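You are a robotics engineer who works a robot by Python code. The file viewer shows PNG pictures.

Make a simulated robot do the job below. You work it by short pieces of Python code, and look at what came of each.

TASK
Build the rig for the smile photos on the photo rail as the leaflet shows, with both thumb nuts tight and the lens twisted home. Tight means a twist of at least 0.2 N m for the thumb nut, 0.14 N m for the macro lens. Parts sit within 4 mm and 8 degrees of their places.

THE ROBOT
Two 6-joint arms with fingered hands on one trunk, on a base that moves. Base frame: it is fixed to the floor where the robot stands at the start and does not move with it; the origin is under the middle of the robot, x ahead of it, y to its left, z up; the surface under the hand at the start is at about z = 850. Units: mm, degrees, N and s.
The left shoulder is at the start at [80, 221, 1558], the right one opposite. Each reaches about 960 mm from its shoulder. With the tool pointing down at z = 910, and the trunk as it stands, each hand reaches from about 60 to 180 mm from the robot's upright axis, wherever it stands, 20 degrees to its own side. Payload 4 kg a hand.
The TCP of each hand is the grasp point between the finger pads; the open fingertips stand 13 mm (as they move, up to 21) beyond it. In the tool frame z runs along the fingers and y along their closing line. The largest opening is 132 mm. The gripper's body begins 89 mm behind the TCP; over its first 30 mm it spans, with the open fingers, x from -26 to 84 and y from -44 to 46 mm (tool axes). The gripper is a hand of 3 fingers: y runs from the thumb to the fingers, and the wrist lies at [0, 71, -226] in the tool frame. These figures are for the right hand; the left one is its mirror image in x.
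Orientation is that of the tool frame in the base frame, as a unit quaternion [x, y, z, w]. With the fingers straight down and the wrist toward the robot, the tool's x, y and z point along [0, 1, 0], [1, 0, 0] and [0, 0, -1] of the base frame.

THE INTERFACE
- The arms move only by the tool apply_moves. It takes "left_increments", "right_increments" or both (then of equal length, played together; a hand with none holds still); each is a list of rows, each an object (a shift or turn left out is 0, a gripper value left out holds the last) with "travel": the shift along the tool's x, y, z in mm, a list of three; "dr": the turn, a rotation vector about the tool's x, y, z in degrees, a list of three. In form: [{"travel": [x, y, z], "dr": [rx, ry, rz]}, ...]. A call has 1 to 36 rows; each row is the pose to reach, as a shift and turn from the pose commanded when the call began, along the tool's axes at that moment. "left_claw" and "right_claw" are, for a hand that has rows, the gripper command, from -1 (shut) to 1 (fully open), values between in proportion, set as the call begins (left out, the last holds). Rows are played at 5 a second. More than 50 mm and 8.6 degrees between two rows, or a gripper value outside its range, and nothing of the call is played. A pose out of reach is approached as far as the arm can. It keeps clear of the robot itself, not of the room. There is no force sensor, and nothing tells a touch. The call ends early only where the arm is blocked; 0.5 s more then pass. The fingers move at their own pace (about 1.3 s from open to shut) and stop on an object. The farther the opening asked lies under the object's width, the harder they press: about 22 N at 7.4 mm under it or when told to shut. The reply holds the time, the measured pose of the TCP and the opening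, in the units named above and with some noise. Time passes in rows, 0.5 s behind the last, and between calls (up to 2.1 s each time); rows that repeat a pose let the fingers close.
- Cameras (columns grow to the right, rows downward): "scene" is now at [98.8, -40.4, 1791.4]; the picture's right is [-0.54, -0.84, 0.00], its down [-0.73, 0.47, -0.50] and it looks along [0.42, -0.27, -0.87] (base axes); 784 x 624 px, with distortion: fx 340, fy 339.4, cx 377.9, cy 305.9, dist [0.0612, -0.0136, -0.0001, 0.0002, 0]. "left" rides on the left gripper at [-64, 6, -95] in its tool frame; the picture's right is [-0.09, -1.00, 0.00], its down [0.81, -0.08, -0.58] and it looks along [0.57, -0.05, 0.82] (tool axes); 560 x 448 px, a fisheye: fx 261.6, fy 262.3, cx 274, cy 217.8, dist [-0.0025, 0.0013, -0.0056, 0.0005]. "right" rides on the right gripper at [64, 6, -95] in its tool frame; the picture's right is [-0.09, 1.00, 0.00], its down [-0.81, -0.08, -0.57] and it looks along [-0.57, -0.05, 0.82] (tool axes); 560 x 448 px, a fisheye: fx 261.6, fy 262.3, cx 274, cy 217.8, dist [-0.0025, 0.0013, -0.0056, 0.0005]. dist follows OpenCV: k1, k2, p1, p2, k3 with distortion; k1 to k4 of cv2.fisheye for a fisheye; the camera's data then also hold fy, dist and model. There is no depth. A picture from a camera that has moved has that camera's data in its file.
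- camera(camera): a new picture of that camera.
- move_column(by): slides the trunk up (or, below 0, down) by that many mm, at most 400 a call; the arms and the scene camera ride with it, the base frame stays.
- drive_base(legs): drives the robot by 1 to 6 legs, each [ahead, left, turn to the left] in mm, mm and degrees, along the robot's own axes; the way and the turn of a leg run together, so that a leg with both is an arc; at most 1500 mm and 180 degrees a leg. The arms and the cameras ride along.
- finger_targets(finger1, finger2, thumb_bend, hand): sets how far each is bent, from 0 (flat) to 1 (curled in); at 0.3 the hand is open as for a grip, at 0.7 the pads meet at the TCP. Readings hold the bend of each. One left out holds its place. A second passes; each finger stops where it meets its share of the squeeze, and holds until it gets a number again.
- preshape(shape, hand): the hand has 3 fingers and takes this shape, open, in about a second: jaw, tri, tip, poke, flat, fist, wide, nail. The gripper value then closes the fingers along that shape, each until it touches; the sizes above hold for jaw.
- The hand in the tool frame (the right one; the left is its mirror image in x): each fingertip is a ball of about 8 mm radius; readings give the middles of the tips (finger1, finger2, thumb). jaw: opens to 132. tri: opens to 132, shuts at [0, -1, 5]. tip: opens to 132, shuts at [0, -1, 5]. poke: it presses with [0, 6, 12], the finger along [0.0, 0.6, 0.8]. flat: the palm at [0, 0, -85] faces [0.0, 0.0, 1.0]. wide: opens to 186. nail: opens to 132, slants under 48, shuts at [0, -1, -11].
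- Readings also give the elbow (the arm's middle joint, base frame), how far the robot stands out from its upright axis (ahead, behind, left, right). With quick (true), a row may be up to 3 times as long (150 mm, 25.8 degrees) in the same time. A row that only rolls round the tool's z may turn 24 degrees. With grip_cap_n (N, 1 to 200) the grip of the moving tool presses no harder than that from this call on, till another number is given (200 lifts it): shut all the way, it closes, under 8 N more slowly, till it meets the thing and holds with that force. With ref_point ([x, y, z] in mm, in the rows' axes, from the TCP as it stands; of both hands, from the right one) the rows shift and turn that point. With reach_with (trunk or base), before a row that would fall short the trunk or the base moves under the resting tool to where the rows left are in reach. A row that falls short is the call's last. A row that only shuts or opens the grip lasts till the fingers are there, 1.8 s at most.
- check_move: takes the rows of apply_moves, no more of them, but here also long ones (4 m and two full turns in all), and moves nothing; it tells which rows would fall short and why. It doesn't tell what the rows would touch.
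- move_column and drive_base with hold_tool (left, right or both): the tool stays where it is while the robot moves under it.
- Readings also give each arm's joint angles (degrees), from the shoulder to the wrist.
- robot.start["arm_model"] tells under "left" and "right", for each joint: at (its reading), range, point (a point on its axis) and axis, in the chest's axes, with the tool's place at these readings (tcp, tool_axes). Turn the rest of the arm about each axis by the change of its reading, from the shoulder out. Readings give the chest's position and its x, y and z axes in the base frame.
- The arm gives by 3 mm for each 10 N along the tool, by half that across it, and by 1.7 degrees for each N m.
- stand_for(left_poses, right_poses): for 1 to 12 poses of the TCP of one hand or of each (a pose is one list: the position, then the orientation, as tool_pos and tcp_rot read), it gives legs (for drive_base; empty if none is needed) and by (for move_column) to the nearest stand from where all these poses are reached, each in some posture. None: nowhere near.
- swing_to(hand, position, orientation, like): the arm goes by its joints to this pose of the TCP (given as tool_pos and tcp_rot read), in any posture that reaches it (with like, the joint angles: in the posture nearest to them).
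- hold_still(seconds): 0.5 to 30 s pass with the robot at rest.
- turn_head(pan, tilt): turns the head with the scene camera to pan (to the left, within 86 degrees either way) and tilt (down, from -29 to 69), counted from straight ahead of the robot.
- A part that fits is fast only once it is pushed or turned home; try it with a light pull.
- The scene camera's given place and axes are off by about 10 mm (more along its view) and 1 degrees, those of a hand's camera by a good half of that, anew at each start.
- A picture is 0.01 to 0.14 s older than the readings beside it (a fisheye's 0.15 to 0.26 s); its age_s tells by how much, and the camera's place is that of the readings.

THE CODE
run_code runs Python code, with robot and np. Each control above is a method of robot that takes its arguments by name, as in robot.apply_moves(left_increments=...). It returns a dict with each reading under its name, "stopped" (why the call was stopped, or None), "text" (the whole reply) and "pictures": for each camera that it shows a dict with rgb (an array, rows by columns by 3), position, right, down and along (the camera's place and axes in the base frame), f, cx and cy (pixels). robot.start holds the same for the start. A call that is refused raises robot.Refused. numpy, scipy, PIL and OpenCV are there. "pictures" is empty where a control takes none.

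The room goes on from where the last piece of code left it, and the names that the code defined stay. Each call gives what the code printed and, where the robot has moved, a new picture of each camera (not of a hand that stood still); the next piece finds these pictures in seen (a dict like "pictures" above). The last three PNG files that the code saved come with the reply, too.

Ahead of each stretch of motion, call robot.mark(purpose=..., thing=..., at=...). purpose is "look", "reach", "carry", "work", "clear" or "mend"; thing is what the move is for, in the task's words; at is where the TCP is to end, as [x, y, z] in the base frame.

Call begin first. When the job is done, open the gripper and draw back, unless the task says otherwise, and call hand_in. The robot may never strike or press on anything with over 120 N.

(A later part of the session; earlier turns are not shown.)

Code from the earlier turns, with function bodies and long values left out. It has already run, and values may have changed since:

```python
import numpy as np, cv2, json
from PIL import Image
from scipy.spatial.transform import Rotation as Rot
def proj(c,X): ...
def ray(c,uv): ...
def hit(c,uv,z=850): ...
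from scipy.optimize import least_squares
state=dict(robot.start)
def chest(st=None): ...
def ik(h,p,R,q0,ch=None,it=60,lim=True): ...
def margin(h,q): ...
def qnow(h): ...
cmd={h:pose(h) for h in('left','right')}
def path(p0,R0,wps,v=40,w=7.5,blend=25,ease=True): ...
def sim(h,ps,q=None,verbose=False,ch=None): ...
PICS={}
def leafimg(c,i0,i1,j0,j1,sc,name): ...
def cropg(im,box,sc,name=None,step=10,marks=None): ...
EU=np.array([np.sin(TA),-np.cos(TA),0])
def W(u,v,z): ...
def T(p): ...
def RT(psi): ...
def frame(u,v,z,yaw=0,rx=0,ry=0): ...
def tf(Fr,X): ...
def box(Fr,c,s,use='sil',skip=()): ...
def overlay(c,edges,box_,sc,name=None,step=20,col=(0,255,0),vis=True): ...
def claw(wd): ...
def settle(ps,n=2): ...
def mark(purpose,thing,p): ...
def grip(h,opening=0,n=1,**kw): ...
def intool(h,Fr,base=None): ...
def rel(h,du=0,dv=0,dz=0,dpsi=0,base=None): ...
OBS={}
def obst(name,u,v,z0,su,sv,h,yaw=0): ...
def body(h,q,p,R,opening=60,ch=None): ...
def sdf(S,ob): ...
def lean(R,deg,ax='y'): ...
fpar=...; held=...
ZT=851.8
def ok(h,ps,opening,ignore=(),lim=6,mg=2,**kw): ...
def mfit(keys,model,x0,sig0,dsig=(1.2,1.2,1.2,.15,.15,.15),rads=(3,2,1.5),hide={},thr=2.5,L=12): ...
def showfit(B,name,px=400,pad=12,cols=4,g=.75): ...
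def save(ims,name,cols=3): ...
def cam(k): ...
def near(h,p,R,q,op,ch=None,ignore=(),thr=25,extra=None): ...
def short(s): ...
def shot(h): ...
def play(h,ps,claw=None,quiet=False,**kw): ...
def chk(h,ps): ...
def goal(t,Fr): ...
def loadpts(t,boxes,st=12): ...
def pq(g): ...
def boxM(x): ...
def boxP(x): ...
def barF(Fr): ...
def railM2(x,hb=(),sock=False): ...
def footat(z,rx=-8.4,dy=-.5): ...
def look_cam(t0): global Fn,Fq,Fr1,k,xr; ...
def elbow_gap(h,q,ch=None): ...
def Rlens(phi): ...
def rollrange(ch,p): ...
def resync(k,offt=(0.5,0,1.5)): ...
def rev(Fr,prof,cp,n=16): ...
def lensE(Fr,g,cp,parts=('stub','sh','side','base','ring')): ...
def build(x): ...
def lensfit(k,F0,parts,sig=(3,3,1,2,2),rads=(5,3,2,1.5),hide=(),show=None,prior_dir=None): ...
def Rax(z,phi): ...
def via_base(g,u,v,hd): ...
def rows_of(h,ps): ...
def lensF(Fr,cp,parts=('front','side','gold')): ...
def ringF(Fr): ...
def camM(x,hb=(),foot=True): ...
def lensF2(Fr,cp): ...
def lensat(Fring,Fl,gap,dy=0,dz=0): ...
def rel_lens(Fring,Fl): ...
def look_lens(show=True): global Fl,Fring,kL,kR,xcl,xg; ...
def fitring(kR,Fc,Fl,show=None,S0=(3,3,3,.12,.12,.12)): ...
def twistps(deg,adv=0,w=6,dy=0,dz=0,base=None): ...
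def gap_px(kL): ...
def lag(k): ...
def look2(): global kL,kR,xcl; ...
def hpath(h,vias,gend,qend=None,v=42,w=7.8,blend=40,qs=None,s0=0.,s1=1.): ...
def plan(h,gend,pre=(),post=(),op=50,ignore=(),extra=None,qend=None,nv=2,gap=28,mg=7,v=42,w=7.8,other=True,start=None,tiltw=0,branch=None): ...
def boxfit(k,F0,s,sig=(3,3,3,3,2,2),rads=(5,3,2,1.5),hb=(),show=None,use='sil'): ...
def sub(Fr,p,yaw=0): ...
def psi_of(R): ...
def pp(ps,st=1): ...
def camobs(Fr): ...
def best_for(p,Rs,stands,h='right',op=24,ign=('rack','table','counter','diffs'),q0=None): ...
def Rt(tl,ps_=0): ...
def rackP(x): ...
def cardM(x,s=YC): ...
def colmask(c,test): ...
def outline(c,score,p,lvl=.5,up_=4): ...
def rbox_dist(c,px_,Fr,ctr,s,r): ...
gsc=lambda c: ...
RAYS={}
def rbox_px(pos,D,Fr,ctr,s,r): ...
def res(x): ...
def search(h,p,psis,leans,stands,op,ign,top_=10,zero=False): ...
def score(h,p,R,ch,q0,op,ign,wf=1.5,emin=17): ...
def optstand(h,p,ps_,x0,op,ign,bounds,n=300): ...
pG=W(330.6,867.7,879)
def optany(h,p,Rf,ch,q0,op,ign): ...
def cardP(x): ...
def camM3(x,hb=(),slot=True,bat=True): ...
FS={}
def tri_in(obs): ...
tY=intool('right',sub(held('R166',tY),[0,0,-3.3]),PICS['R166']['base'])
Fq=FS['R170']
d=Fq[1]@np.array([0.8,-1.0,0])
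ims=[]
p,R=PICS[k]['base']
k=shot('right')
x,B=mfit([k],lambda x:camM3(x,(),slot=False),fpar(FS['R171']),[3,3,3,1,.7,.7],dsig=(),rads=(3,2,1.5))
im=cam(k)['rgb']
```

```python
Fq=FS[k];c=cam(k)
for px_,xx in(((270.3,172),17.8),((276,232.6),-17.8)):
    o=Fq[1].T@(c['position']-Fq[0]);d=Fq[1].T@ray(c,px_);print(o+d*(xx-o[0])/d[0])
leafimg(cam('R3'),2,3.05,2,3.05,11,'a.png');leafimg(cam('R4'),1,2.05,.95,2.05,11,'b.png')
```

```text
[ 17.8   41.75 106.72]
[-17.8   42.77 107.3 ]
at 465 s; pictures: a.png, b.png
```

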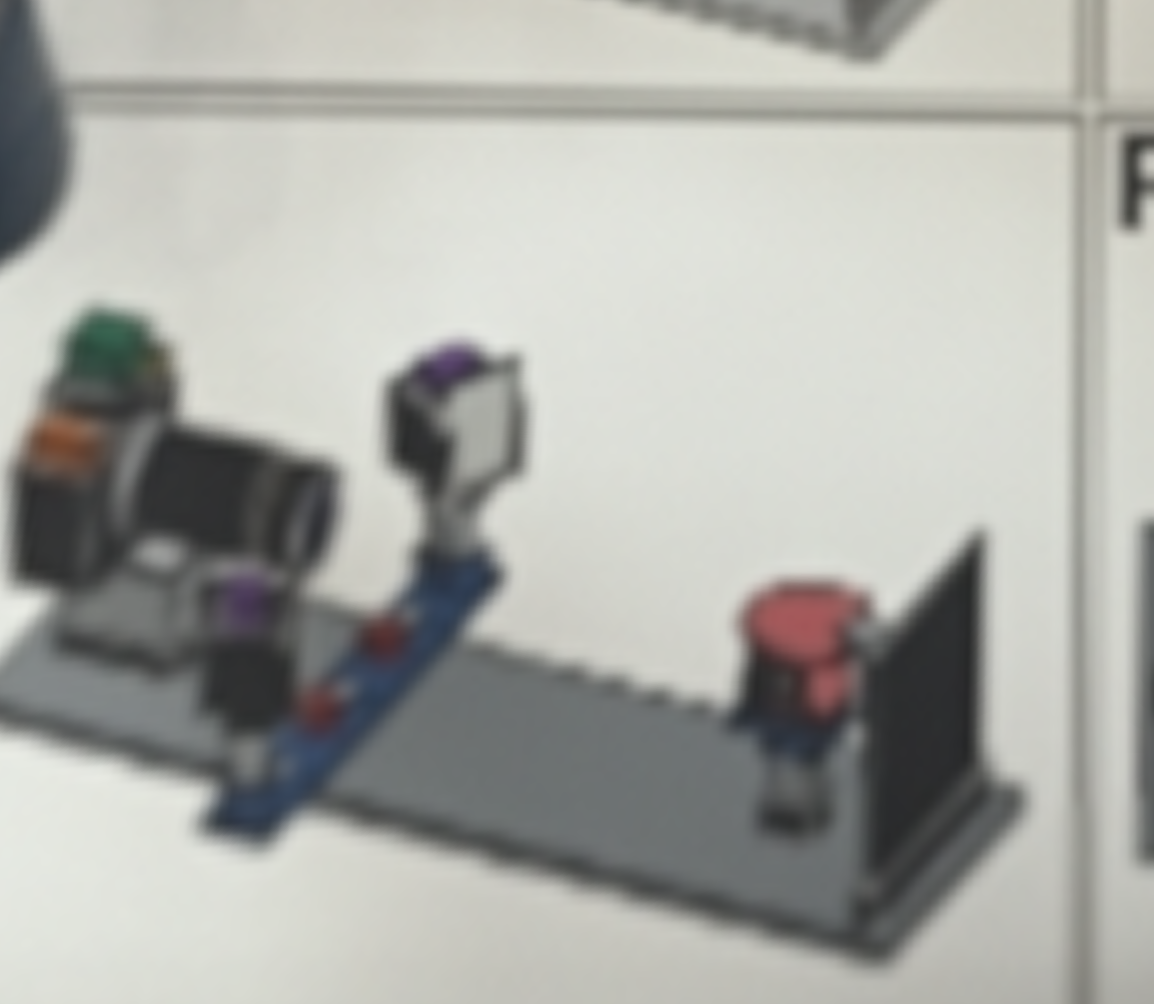

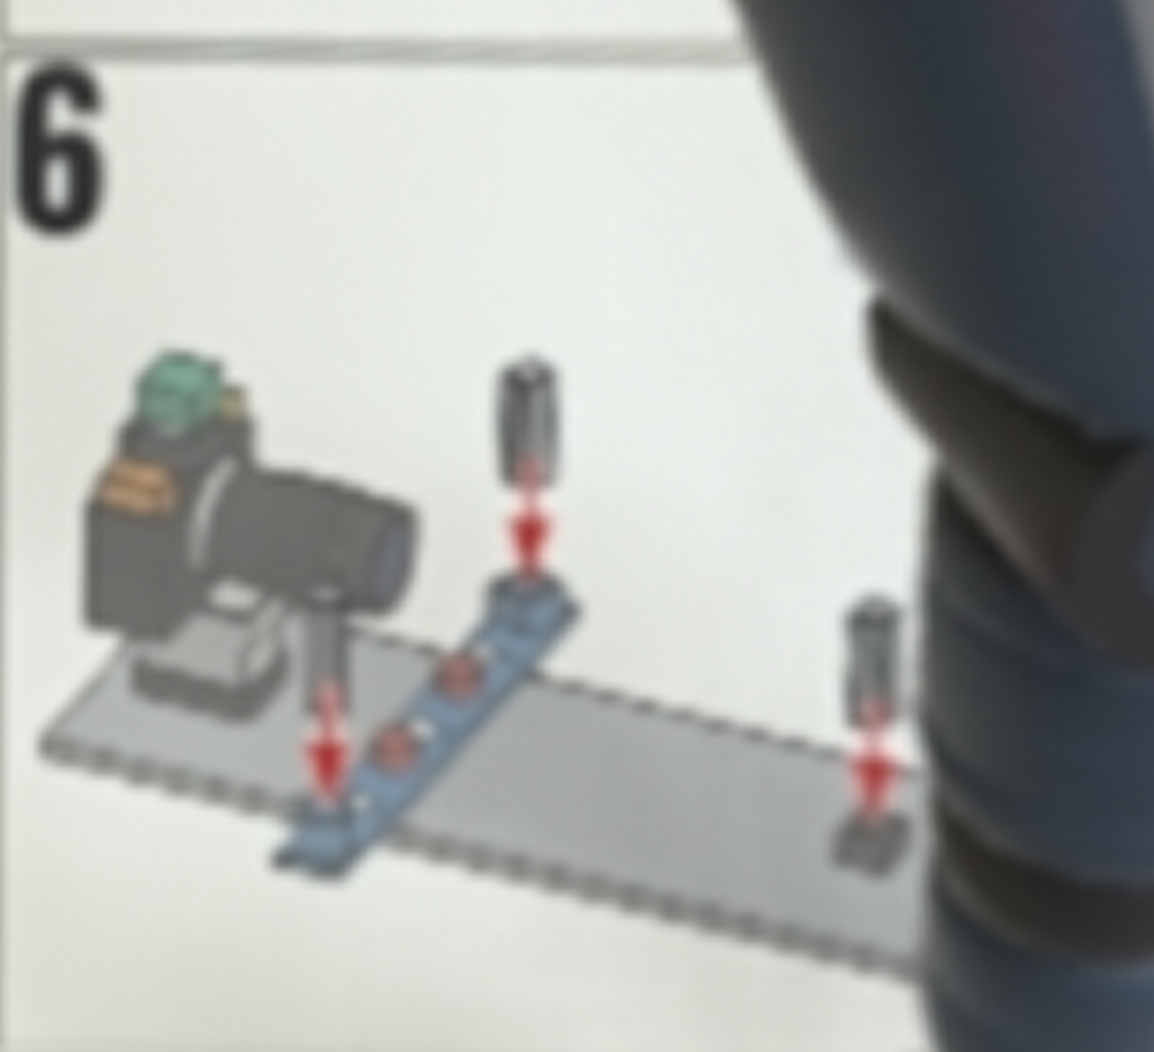

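```python
FCAM=frame(-300.6,527.2,917.8,2.6);camobs(FCAM)
OBS['card']=((tf(FCAM,np.array([0,42,97.7])),FCAM[1]),np.array([35.6,3.3,18.6])/2)
OBS['battery']=((tf(FCAM,np.array([0,-51,96.])),FCAM[1]),np.array([35.5,19.8,16.])/2)
for z in(879,900,930,960,1000,1040):
    p=W(330.6,867.7,z);q,e=ik('right',p,RT(58),np.array([4,40,0,20,-28,-82,-46.]),None,it=60);print(z,round(e,1),short([q]),round(margin('right',q)),near('right',p,RT(58),q,48,thr=40))
p0,R0=cmd['right']
wps=[(p0+W(0,2,40),R0),(W(-150,720,1090),Rt(-4,155)),(W(120,830,1060),RT(105)),(W(290,860,1010),RT(66)),(W(328,866,955),RT(58))]
ps=path(p0,R0,wps,v=42,w=7.8,blend=45);ps=[(p0+W(0,0.5,8),R0)]+ps
pp(ps,2);print(ok('right',ps,(12,48),thr=35));(m,e),qs=sim('right',ps);print([round(margin('right',q)) for q in qs])
```

```text
879 5.2 [[8, 49, 2, -33, -76, -39]] 0 {'backdrop/arm': 22, 'backdrop/hand': 26, 'table/fin': 15, 'backdrop/fin': 11, 'bdholder/fin': 12, 'green/fin': 8, 'post3/fin': 14}
900 0.0 [[8, 36, 30, -32, -91, -49]] 24 {'leaflet/arm': 23, 'backdrop/arm': 29, 'backdrop/hand': 26, 'table/fin': 36, 'backdrop/fin': 11, 'bdholder/fin': 23, 'green/fin': 13, 'post3/fin': 19}
930 0.0 [[8, 31, 44, -32, -99, -54]] 16 {'leaflet/arm': 32, 'backdrop/hand': 34, 'backdrop/fin': 11, 'green/fin': 37, 'post3/fin': 27}
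960 0.0 [[8, 28, 53, -33, -104, -57]] 11 {'backdrop/fin': 11}
1000 0.0 [[8, 27, 62, -34, -111, -62]] 4 {'leaflet/hand': 25, 'backdrop/fin': 20}
1040 7.5 [[8, 26, 70, -36, -115, -66]] 0 {'leaflet/hand': 27, 'backdrop/fin': 40}
0 [-301.  572. 1046.] [ 0.   -0.17 -0.99] -177.3
2 [-293.  581. 1077.] [-0.   -0.17 -0.99] -178.5
4 [-237.  636. 1083.] [-0.01 -0.13 -0.99] 170.9
6 [-179.  691. 1088.] [-0.   -0.09 -1.  ] 160.3
8 [-114.  735. 1086.] [-0.   -0.06 -1.  ] 148.2
10 [ -40.  765. 1078.] [-0.01 -0.04 -1.  ] 134.5
12 [  34.  795. 1070.] [-0.01 -0.02 -1.  ] 120.9
14 [ 108.  824. 1061.] [-0. -0. -1.] 107.2
16 [ 175.  840. 1044.] [ 0.  0. -1.] 92.4
18 [ 240.  851. 1025.] [ 0.  0. -1.] 77.5
20 [300. 862. 994.] [ 0.  0. -1.] 63.8
22 [328. 866. 955.] [ 0.  0. -1.] 58.0
right rows 23 margin 3.5 err 0.0 near {('wallL', 'arm'): (27, 1), ('camring', 'fin'): (33, 0), ('cammain', 'fin'): (26, 0), ('shoe', 'fin'): (7, 0), ('camera', 'fin'): (29, 0), ('camtop', 'fin'): (10, 0), ('card', 'fin'): (19, 0), ('leaflet', 'hand'): (0, 18), ('backdrop', 'fin'): (13, 22)} qend [   8.   28.    0.   52.  -33. -104.  -57.]
False
[36, 36, 31, 27, 24, 22, 20, 18, 16, 13, 11, 10, 9, 8, 7, 6, 5, 4, 4, 3, 5, 9, 11]
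at 465 s; pictures: none, as the robot has not moved
```

```python
c0=chest()
for dz in(0,-6,-10,-14):
    ch=(c0[0]+W(0,0,dz),c0[1])
    for lx in(0,-2,-4):
        R=lean(RT(58),lx,'x');q,e=ik('right',pG,R,np.array([4,40,0,20,-28,-82,-46.]),ch,it=60);print(dz,lx,round(e,1),short([q]),near('right',pG,R,q,46,ch,thr=40,ignore=('table','green')))
wps=[(p0+W(0,2,40),R0),(W(-150,720,1085),Rt(-4,150)),(W(90,850,1020),RT(85)),(W(205,866,965),RT(60)),(W(320,864,945),RT(58))]
ps=path(p0,R0,wps,v=42,w=7.8,blend=45);ps=[(p0+W(0,0.5,8),R0)]+ps
print(ok('right',ps,(12,44),thr=35));(m,e),qs=sim('right',ps);print([round(margin('right',q)) for q in qs])
```

```text
0 0 5.2 [[8, 49, 2, -33, -76, -39]] {'backdrop/arm': 22, 'backdrop/hand': 26, 'backdrop/fin': 11, 'bdholder/fin': 13, 'post3/fin': 14}
0 -2 0.2 [[8, 43, 12, -31, -80, -44]] {'leaflet/arm': 26, 'backdrop/arm': 23, 'backdrop/hand': 28, 'backdrop/fin': 12, 'bdholder/fin': 14, 'post3/fin': 13}
0 -4 0.0 [[9, 36, 25, -30, -84, -48]] {'leaflet/arm': 13, 'backdrop/arm': 26, 'backdrop/hand': 30, 'backdrop/fin': 13, 'bdholder/fin': 15, 'post3/fin': 12}
-6 0 1.0 [[8, 42, 14, -32, -83, -44]] {'leaflet/arm': 23, 'backdrop/arm': 21, 'backdrop/hand': 26, 'backdrop/fin': 11, 'bdholder/fin': 13, 'post3/fin': 14}
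-6 -2 0.0 [[8, 37, 24, -31, -85, -47]] {'leaflet/arm': 13, 'backdrop/arm': 23, 'backdrop/hand': 28, 'backdrop/fin': 12, 'bdholder/fin': 14, 'post3/fin': 13}
-6 -4 0.0 [[9, 35, 30, -30, -86, -49]] {'leaflet/arm': 7, 'backdrop/arm': 26, 'backdrop/hand': 30, 'backdrop/fin': 13, 'bdholder/fin': 15, 'post3/fin': 12}
-10 0 0.0 [[8, 40, 19, -32, -86, -45]] {'leaflet/arm': 17, 'backdrop/arm': 20, 'backdrop/hand': 26, 'backdrop/fin': 11, 'bdholder/fin': 13, 'post3/fin': 14}
-10 -2 0.0 [[8, 36, 27, -31, -87, -48]] {'leaflet/arm': 9, 'backdrop/arm': 23, 'backdrop/hand': 28, 'backdrop/fin': 12, 'bdholder/fin': 14, 'post3/fin': 13}
-10 -4 0.0 [[9, 34, 32, -30, -88, -50]] {'leaflet/arm': 4, 'backdrop/arm': 26, 'backdrop/hand': 30, 'backdrop/fin': 13, 'bdholder/fin': 15, 'post3/fin': 12}
-14 0 0.0 [[8, 38, 24, -32, -88, -47]] {'leaflet/arm': 12, 'backdrop/arm': 20, 'backdrop/hand': 26, 'backdrop/fin': 11, 'bdholder/fin': 13, 'post3/fin': 14}
-14 -2 0.0 [[8, 35, 30, -31, -89, -49]] {'leaflet/arm': 6, 'backdrop/arm': 23, 'backdrop/hand': 28, 'backdrop/fin': 12, 'bdholder/fin': 14, 'post3/fin': 13}
-14 -4 0.0 [[9, 33, 34, -29, -89, -51]] {'leaflet/arm': 1, 'backdrop/arm': 26, 'backdrop/hand': 30, 'backdrop/fin': 13, 'bdholder/fin': 15, 'post3/fin': 12}
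right rows 23 margin 3.6 err 0.0 near {('wallL', 'arm'): (27, 1), ('camring', 'fin'): (33, 0), ('cammain', 'fin'): (26, 0), ('shoe', 'fin'): (7, 0), ('camera', 'fin'): (29, 0), ('camtop', 'fin'): (10, 0), ('card', 'fin'): (19, 0), ('backdrop', 'fin'): (17, 20)} qend [   7.   29.    0.   50.  -32. -103.  -55.]
True
[36, 35, 30, 26, 23, 20, 18, 16, 13, 11, 9, 8, 6, 5, 4, 4, 4, 4, 5, 7, 9, 11, 12]
at 465 s; pictures: none, as the robot has not moved
```

```python
chk('right',ps)
mark('reach','green flash trigger',pG)
play('right',settle(ps,2))
k=shot('right');Image.fromarray(cv2.resize(cam(k)['rgb'],None,fx=2,fy=2,interpolation=cv2.INTER_CUBIC)).save('a.png')
```

```text
every row is in reach
right fingertips at the last pose, as now bent (base frame): [[717.0, -561.0, 938.0], [733.0, -579.0, 936.0], [703.0, -588.0, 938.0]]
right t 470.9 pos [ 714.8 -577.7  942.2] d_cmd [-0.99  2.42 -2.8 ] rot_err [ 0.1  -0.05  0.13] w 11.6 stopped None q [   6.3   26.9    0.    53.1  -32.4 -103.7  -55.4]
R173
at 471 s; pictures: scene, right, a.png
```

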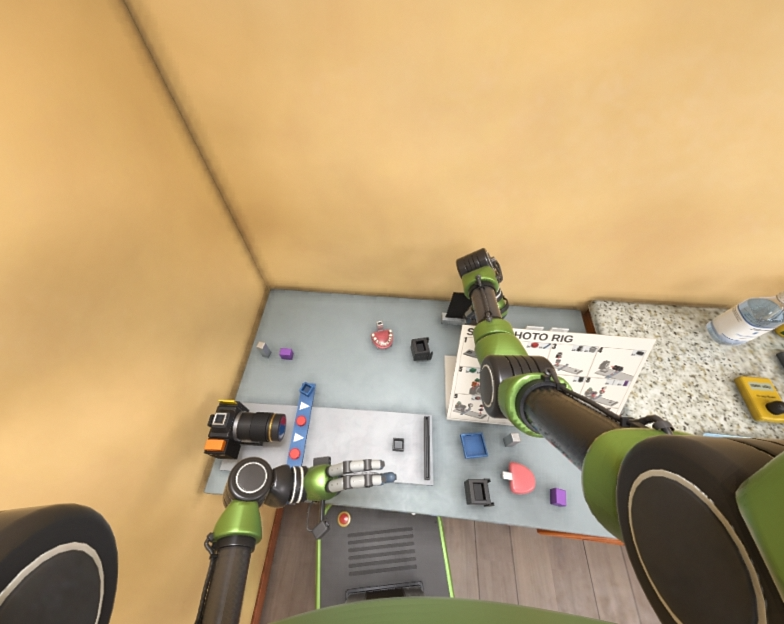

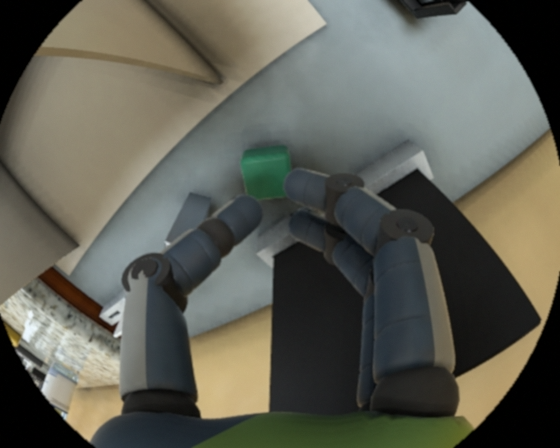

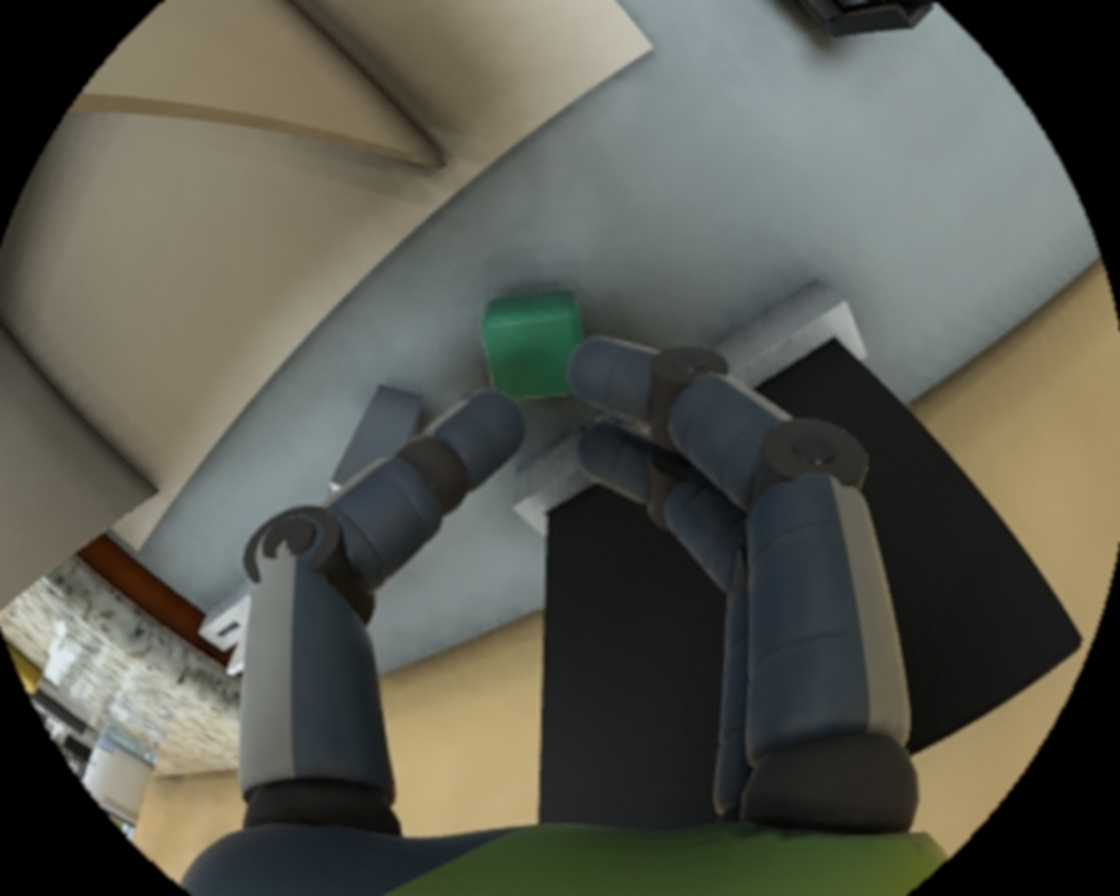

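```python
c=cam(k);print('cam',T(c['position']),'tcp',T(PICS[k]['base'][0]))
print('rib foot',T(hit(c,(221,82),ZT+3)),'plate corner',T(hit(c,(326,24),ZT+3)))
pr_=T(hit(c,(221,82),ZT+3))
def hitplane(c,px_,n,p0):
    d=ray(c,px_);return c['position']+d*((p0-c['position'])@n)/(d@n)
for px_ in((150,64),(100,54),(45,51)):print(T(hitplane(c,px_,EU,W(*pr_))))
print('holder bottom',T(hit(c,(409,141),ZT)),'top',[T(hit(c,q,ZT+25)).round(1) for q in((423,151),(433,178),(257,254),(417,170),(275,256))])
ks=['R9','R10','R11','R12',k]
S=gsc(c);uv=proj(c,np.array([W(330.6,867.7,880)]))[0];ins=S[int(uv[1]),int(uv[0])];o=outline(c,S,W(330.6,867.7,880),(ins+0.06)/2)[::4]
o=o[~((o[:,0]>282)&(o[:,1]>167))&~((o[:,0]<260)&(o[:,1]>193))];RAYS[k]=np.array([ray(c,q) for q in o])
for rr in(2.5,3.5):
    f=lambda y:res(np.r_[y[:7],rr,y[7:]])
    r=least_squares(f,np.r_[330,868,-31,32,33,862,884,np.zeros(15)]);print(rr,r.x[:7].round(1),round(r.cost,1),np.median(np.abs(r.fun[:-15])).round(2), T(r.x[-3:]).round(1))
cropg(c['rgb'],(230,135,305,210),12,'a.png',step=5,marks=o);
```

```text
cam [ 276.15  807.7  1042.79] tcp [318.06 861.98 942.39]
rib foot [314.92 798.21 854.8 ] plate corner [232.25 808.97 854.8 ]
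[314.92 774.68 935.45]
[314.92 765.66 963.22]
[314.92 760.21 986.14]
holder bottom [223.13 921.59 851.8 ] top [array([222.9, 920.5, 876.8]), array([223.4, 947.8, 876.8]), array([382.5, 920.9, 876.8]), array([233.7, 932.3, 876.8]), array([371.7, 932.3, 876.8])]
2.5 [330.  867.5 -31.9  31.2  32.1 862.  883.2] 171.4 0.35 [ 1.9  0.3 -1.5]
3.5 [329.4 867.1 -31.9  31.5  32.6 862.6 884.2] 171.1 0.34 [ 1.3  0.1 -1.1]
at 471 s; pictures: a.png
```

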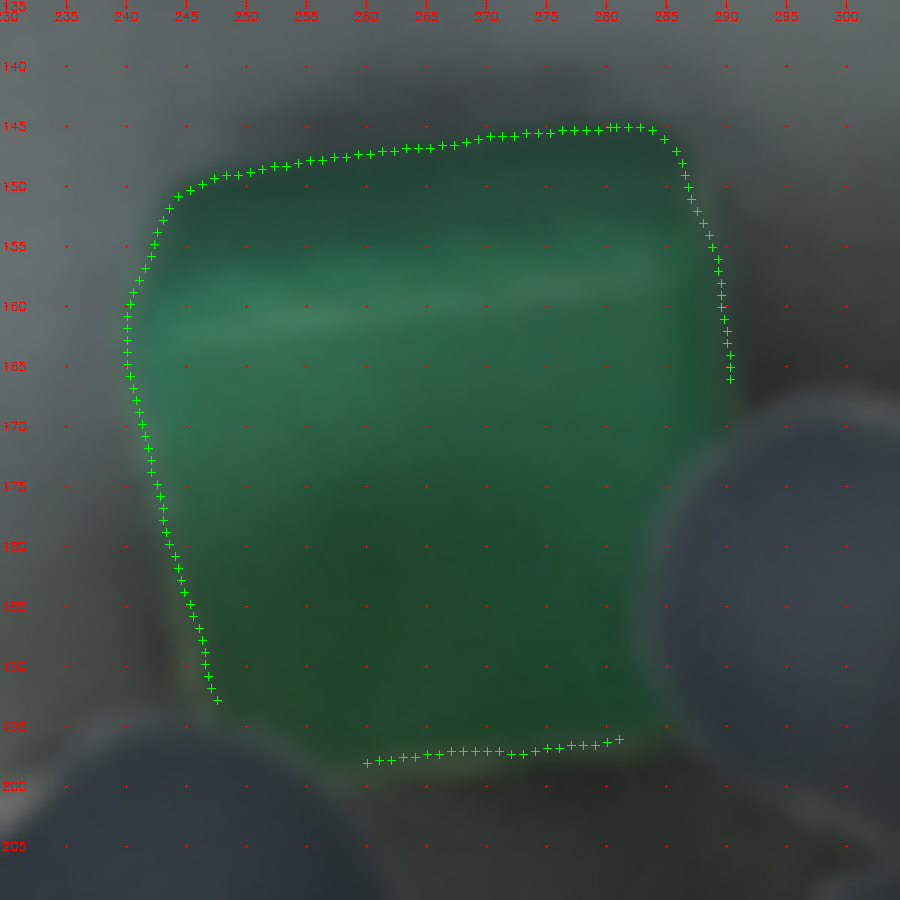

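```python
Frib=frame(315,760,920,0,rx=16);OBS['rib1']=(Frib,np.array([3,18,72.]))
obst('backdrop',302.7,934,ZT,139,4,152);obst('bdholder',303,934.2,ZT,160,27.5,25)
GR=[31.7,31.7,21.4]
gG=(W(330.2,868.6,882.5),lean(RT(58),-1.5,'x'))
ps=path(*cmd['right'],[(gG[0]+W(0,0,26),gG[1]),gG],v=16,blend=8);print(ok('right',ps,(12,44),thr=35,ignore=('table',)));chk('right',ps)
(m,e),qs=sim('right',ps);print(qs[-1])
```

```text
right rows 6 margin 12.9 err 0.0 near {('leaflet', 'arm'): (19, 4), ('backdrop', 'fin'): (14, 3), ('green', 'fin'): (6, 5), ('post3', 'fin'): (16, 5), ('backdrop', 'hand'): (27, 3), ('bdholder', 'fin'): (16, 5), ('backdrop', 'arm'): (24, 5)} qend [  8.  39.   0.  20. -31. -84. -46.]
True
every row is in reach
right fingertips at the last pose, as now bent (base frame): [[718.0, -572.0, 875.0], [734.0, -590.0, 874.0], [704.0, -599.0, 876.0]]
[  8.03  39.06   0.    20.18 -31.2  -84.36 -45.71]
at 471 s; pictures: scene
```

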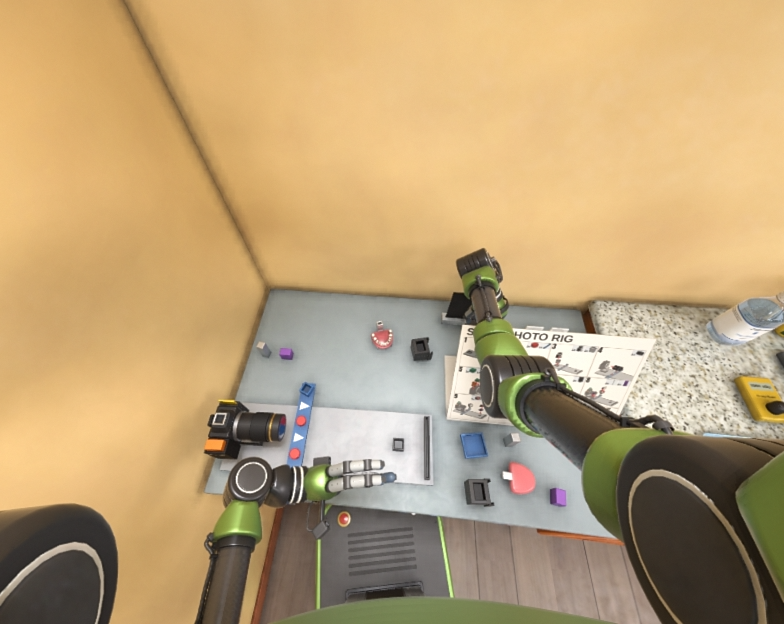

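```python
ps=path(*cmd['right'],[(gG[0]+W(0,0,26),gG[1]),gG],v=13,blend=8)
play('right',settle(ps,2),claw(45))
k=shot('right')
def greenfit(k,F0,sig=(3,3,3,3,1.5,1.5),show=None,extra=None):
    """F0: frame at the middle of the green block"""
    c=cam(k);S=gsc(c);p=tf(F0,np.array([0,0,10.]));uv=proj(c,np.array([p]))[0];ins=S[int(uv[1]),int(uv[0])];o=outline(c,S,p,(ins+0.08)/2)[::4]
    m=PICS[k]['mask'];me=cv2.erode(m.astype(np.uint8),np.ones((5,5),np.uint8));o=o[me[o[:,1].round().astype(int),o[:,0].round().astype(int)]>0]
    D=np.array([ray(c,q) for q in o]);Ff=lambda x:(F0[0]+F0[1]@x[:3],F0[1]@Rot.from_rotvec(np.radians(x[[4,5,3]])).as_matrix())
    r=least_squares(lambda x:np.r_[rbox_px(c['position'],D,Ff(x),np.zeros(3),GR,2.5)/.7,x/np.array(sig)],np.zeros(6),loss='soft_l1',diff_step=None)
    Fr=Ff(r.x);t=intool(PICS[k]['h'],Fr,PICS[k]['base']);print('n',len(o),'med',np.median(np.abs(r.fun[:-6])).round(2),'pose',fpar(Fr).round(1),'in hand',t[0].round(1))
    if show:
        b=np.r_[o.min(0)-15,o.max(0)+15].astype(int);im=overlay(c,box(Fr,[0,0,0],GR,'all'),tuple(b),8,None,step=10,vis=True);
        for q in o:cv2.circle(im,(int((q[0]-b[0]+.5)*8),int((q[1]-b[1]+.5)*8)),1,(255,255,0),-1)
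        Image.fromarray(im).save(show)
    return Fr,t
FG,tG=greenfit(k,frame(328.5,867.1,873.5,-31.9),show='a.png');print(T(PICS[k]['base'][0]))
```

```text
right t 472.7 pos [ 714.5 -589.6  881.2] d_cmd [-2.38  1.65 -1.3 ] rot_err [-0.06  0.36 -0.38] w 45.1 stopped None q [  8.   36.2   0.   25.6 -31.1 -86.8 -46.8]
R174
n 258 med 0.43 pose [328.7 866.5 874.4 -29.6  -9.7   1.8] in hand [0.6 0.6 6.6]
[329.66 866.65 880.9 ]
at 473 s; pictures: scene, right, a.png
```

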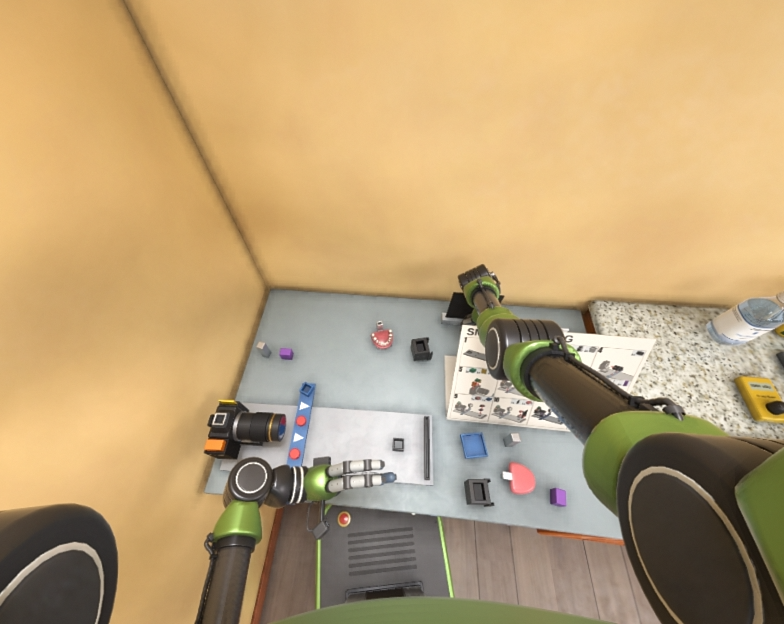

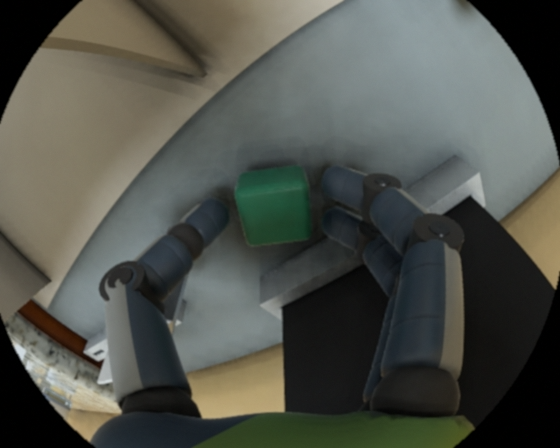

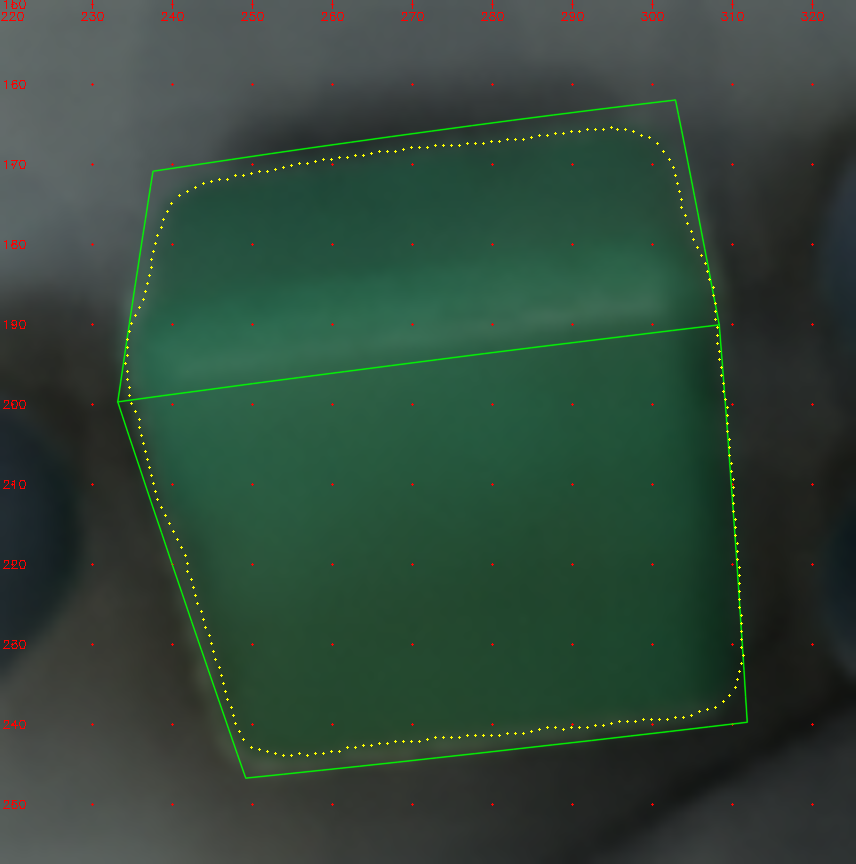

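```python
c=cam(k);S=gsc(c);p=W(329,867,882);uv=proj(c,np.array([p]))[0];ins=S[int(uv[1]),int(uv[0])];o=outline(c,S,p,(ins+0.08)/2)[::4];RAYS[k]=np.array([ray(c,q) for q in o])
for ks in(['R9','R10','R11','R12','R173',k],['R173',k],['R10','R11',k]):
  for rr in(2.,3.,4.):
    f=lambda y:res(np.r_[y[:7],rr,y[7:]])
    r=least_squares(f,np.r_[330,868,-31,32,33,862,884,np.zeros(3*len(ks))]);print(len(ks),rr,r.x[:7].round(1),round(r.cost,1),np.median(np.abs(r.fun[:-3*len(ks)])).round(2), T(r.x[-3:]).round(1))
```

```text
6 2.0 [328.9 866.6 -30.5  31.2  30.8 863.9 884.7] 261.2 0.48 [ 0.5  0.9 -0.7]
6 3.0 [328.4 866.3 -30.5  31.4  31.4 864.4 885.7] 251.1 0.45 [ 0.1  0.8 -0.3]
6 4.0 [328.8 866.6 -30.5  31.9  32.2 863.4 885.3] 244.7 0.42 [ 0.2  0.7 -0.3]
2 2.0 [329.5 868.4 -29.7  32.9  31.3 858.7 881.5] 62.3 0.42 [-0.7  0.1  0.3]
2 3.0 [329.1 867.7 -29.7  32.8  32.  860.5 882.9] 55.0 0.39 [-0.7  0.2  0.3]
2 4.0 [329.2 867.8 -29.7  33.1  32.7 860.2 882.8] 48.5 0.39 [-0.6  0.3  0.1]
3 2.0 [326.9 864.7 -30.3  30.4  29.7 865.4 886.4] 193.4 0.53 [-0.4  0.4 -1.8]
3 3.0 [327.5 865.1 -30.4  31.1  30.8 864.6 885.9] 190.7 0.48 [-0.4  0.2 -1.3]
3 4.0 [328.7 865.9 -30.4  31.8  31.8 862.7 884.9] 188.2 0.46 [ 0.2  0.1 -1.1]
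at 473 s; pictures: none, as the robot has not moved
```

```python
GR=[32.3,32.3,22.]
play('right',[rel('right',0,0,0,1.8)]*4,-1,grip_cap_n=10);print(state['right_fingertips'])
k=shot('right')
def greenfit(k,F0,sig=(3,3,3,3,1.,1.),show=None,extra=None):
    c=cam(k);S=gsc(c);p=tf(F0,np.array([0,0,10.]));uv=proj(c,np.array([p]))[0];ins=S[int(uv[1]),int(uv[0])];o=outline(c,S,p,(ins+0.08)/2)[::4]
    m=PICS[k]['mask'];me=cv2.erode(m.astype(np.uint8),np.ones((3,3),np.uint8));o=o[me[o[:,1].round().astype(int),o[:,0].round().astype(int)]>0]
    D=np.array([ray(c,q) for q in o]);Ff=lambda x:(F0[0]+F0[1]@x[:3],F0[1]@Rot.from_rotvec(np.radians(x[[4,5,3]])).as_matrix())
    def f(x):
        e=rbox_px(c['position'],D,Ff(x),np.zeros(3),GR,3.7)/.7;return np.r_[np.sign(e)*np.sqrt(2*(np.sqrt(1+e*e)-1))*.3,x/np.array(sig)]
    r=least_squares(f,np.zeros(6))
    Fr=Ff(r.x);t=intool(PICS[k]['h'],Fr,PICS[k]['base']);print('n',len(o),'med',(np.median(np.abs(r.fun[:-6]))/.3*.7).round(2),'pose',fpar(Fr).round(1),'in hand',t[0].round(1))
    if show:
        b=np.r_[o.min(0)-15,o.max(0)+15].astype(int);im=overlay(c,box(Fr,[0,0,0],GR,'all'),tuple(b),8,None,step=10,vis=True);
        for q in o:cv2.circle(im,(int((q[0]-b[0]+.5)*8),int((q[1]-b[1]+.5)*8)),1,(255,255,0),-1)
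        Image.fromarray(im).save(show)
    return Fr,t
FG,tG=greenfit(k,frame(329,867,872.5,-30),sig=(3,3,3,2,.3,.3),show='a.png');print(T(PICS[k]['base'][0]))
```

```text
right t 474.1 pos [ 715.8 -590.5  880. ] d_cmd [-1.08  0.75 -2.5 ] rot_err [ 0.08  0.14 -0.02] w 31.8 stopped None q [  7.8  35.6   0.   26.8 -31.8 -86.2 -48.5]
[[12.0, 22.9, 5.5], [-11.5, 23.4, 4.8], [0.3, -22.5, 3.3]]
R175
n 156 med 0.31 pose [329.4 867.6 872.2 -30.6  -0.    0. ] in hand [0.4 0.2 7.3]
[329.94 867.71 879.55]
at 474 s; pictures: scene, right, a.png
```

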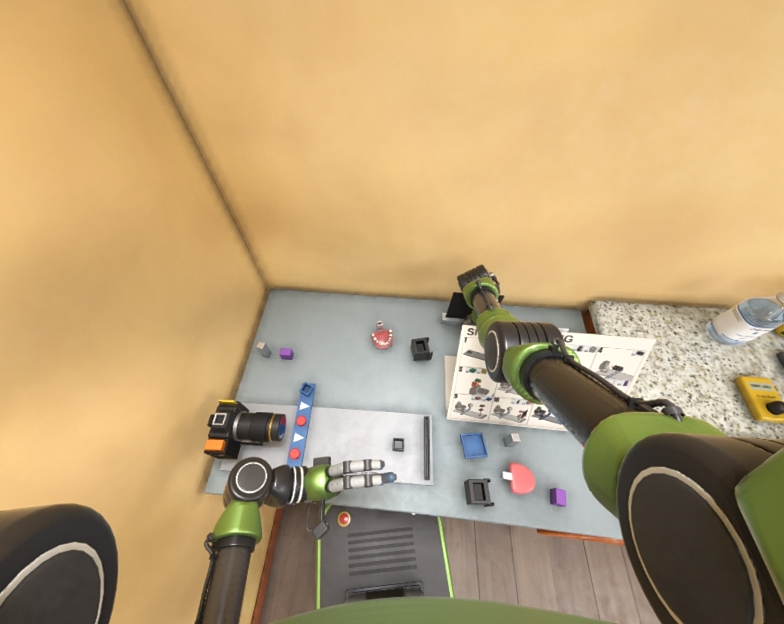

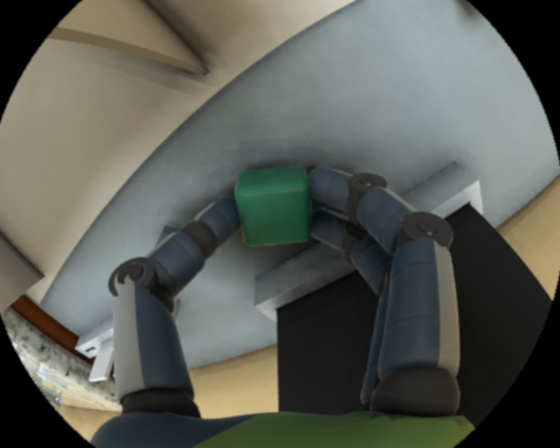

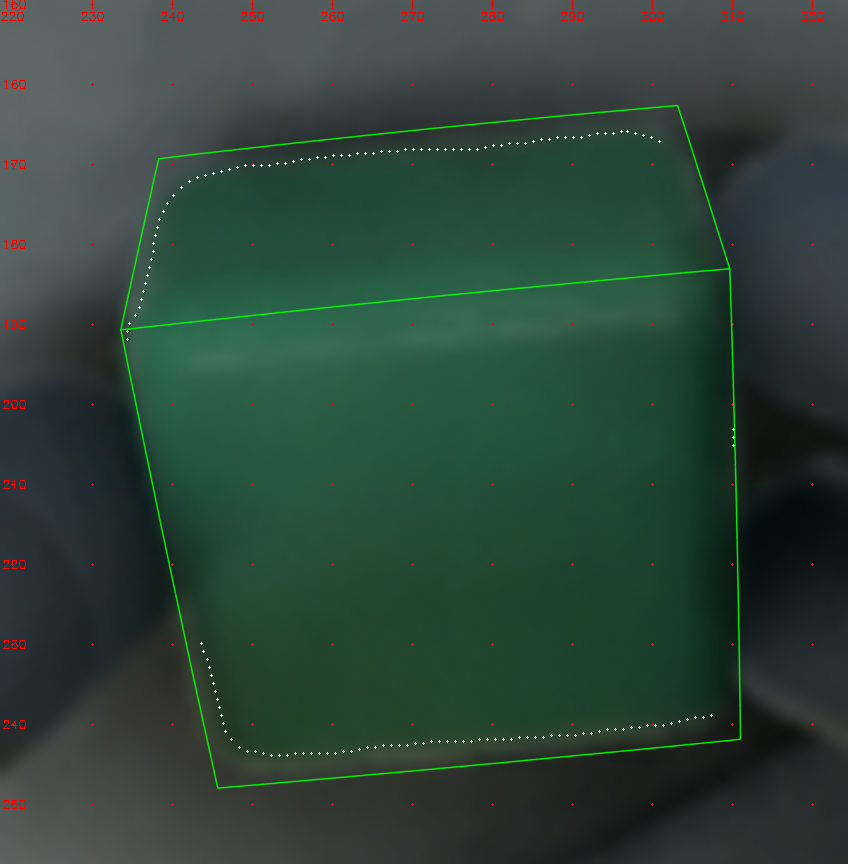

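```python
OBS.pop('green');exG=loadpts(tG,[([0,0,0],GR),([0,0,-15.5],[17,17,10])])
gH=goal(tG,sub(FCAM,[0.6,0,114.9+20.4+14],90));gH=(gH[0]+W(0.5,0,2.5),gH[1]);print(T(gH[0]),psi_of(gH[1]))
p0,R0=cmd['right']
wps=[(p0+W(-2,-1,45),R0),(W(205,864,975),RT(60)),(W(80,840,1030),RT(88)),(W(-150,680,1100),Rt(-2,150)),(gH[0]+W(12,14,20),RT(178)),gH]
ps=[(p0+W(0,0,7),R0)]+path(p0+W(0,0,7),R0,wps,v=42,w=7.8,blend=40)
pp(ps,2);good=ok('right',ps,32,thr=30,extra=exG,ignore=('table',),mg=3);print(good);(m,e),qs=sim('right',ps);print([round(margin('right',q)) for q in qs])
```

```text
[-299.94  527.62 1076.93] -177.0
0 [330. 869. 890.] [-0.02  0.01 -1.  ] 59.8
2 [316. 867. 932.] [-0.02  0.01 -1.  ] 59.8
4 [240. 865. 961.] [-0.01  0.   -1.  ] 59.9
6 [169. 857. 991.] [ 0.  0. -1.] 68.2
8 [ 101.  843. 1021.] [ 0.  0. -1.] 83.4
10 [  41.  813. 1042.] [-0.   -0.01 -1.  ] 98.6
12 [ -16.  774. 1059.] [-0.   -0.01 -1.  ] 113.8
14 [ -72.  734. 1076.] [-0.   -0.02 -1.  ] 129.0
16 [-128.  695. 1093.] [-0.   -0.03 -1.  ] 144.1
18 [-186.  644. 1099.] [ 0.   -0.03 -1.  ] 157.2
20 [-243.  586. 1098.] [ 0.   -0.01 -1.  ] 169.0
22 [-294.  534. 1086.] [ 0.   -0.01 -1.  ] -179.3
right rows 24 margin 1.7 err 0.0 near {('leaflet', 'arm'): (16, 0), ('backdrop', 'arm'): (26, 0), ('backdrop', 'hand'): (28, 0), ('backdrop', 'fin'): (15, 0), ('bdholder', 'fin'): (22, 0), ('post3', 'fin'): (17, 0), ('shoe', 'load'): (16, 23), ('wallL', 'arm'): (29, 23), ('camtop', 'load'): (22, 23)} qend [ -70.   37.    0.   59.  -37.  -87. -104.]
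False
[27, 23, 16, 11, 7, 3, 2, 2, 2, 2, 2, 3, 4, 5, 6, 8, 9, 11, 13, 15, 18, 21, 26, 28]
at 474 s; pictures: none, as the robot has not moved
```

```python
wps=[(p0+W(-2,-1,45),R0),(W(205,864,965),Rt(3,63)),(W(80,835,1020),Rt(7,94)),(W(-150,680,1098),Rt(0,150)),(gH[0]+W(12,14,20),RT(178)),gH]
ps=[(p0+W(0,0,7),R0)]+path(p0+W(0,0,7),R0,wps,v=42,w=7.8,blend=40)
good=ok('right',ps,32,thr=30,extra=exG,ignore=('table',),mg=3,lim=12);print(good)
if good and chk('right',ps).startswith('every row'):
    mark('carry','green flash trigger',gH[0]+W(0,0,-22))
    play('right',settle(ps,2))
    k=shot('right')
    FG,tG2=greenfit(k,held(k,tG),sig=(1,1,1,1,.5,.5),show='a.png')
    hb=[(FG,[0,0,0],np.array(GR)+2)]
    x,B=mfit([k],lambda x:camM3(x,hb,slot=False),fpar(FCAM),[3,3,3,1,.7,.7],dsig=(),rads=(5,3,2,1.5));FS[k]=frame(*x);showfit(B,'b.png',900,g=.5)
    print(FS[k][1].T@(FG[0]-FS[k][0]))
```

```text
right rows 24 margin 6.4 err 0.0 near {('leaflet', 'arm'): (16, 0), ('backdrop', 'arm'): (26, 0), ('backdrop', 'hand'): (28, 0), ('backdrop', 'fin'): (15, 0), ('bdholder', 'fin'): (22, 0), ('post3', 'fin'): (17, 0), ('shoe', 'load'): (16, 23), ('wallL', 'arm'): (29, 23), ('camtop', 'load'): (22, 23)} qend [ -70.   37.    0.   59.  -37.  -87. -104.]
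True
every row is in reach
right fingertips at the last pose, as now bent (base frame): [[570.0, 111.0, 1070.0], [577.0, 134.0, 1070.0], [618.0, 110.0, 1071.0]]
right t 480.1 pos [ 594.4  118.5 1074.8] d_cmd [-1.53  3.56 -2.13] rot_err [-0.13 -0.07 -0.28] w 31.1 stopped None q [ -70.8   37.     0.    58.5  -37.8  -87.  -102.8]
R176
n 158 med 0.25 pose [-302.8  525.  1067.2   93.    -0.1   -0.2] in hand [0.7 0.4 7. ]
n,med px [(67, 0.2)]
x [-301.94  527.71  917.23    3.32    0.37    0.35]
sd [0.38 0.69 1.22 0.19 0.3  0.16]
[ -1.92  -1.64 150.  ]
at 480 s; pictures: scene, right, a.png, b.png
```

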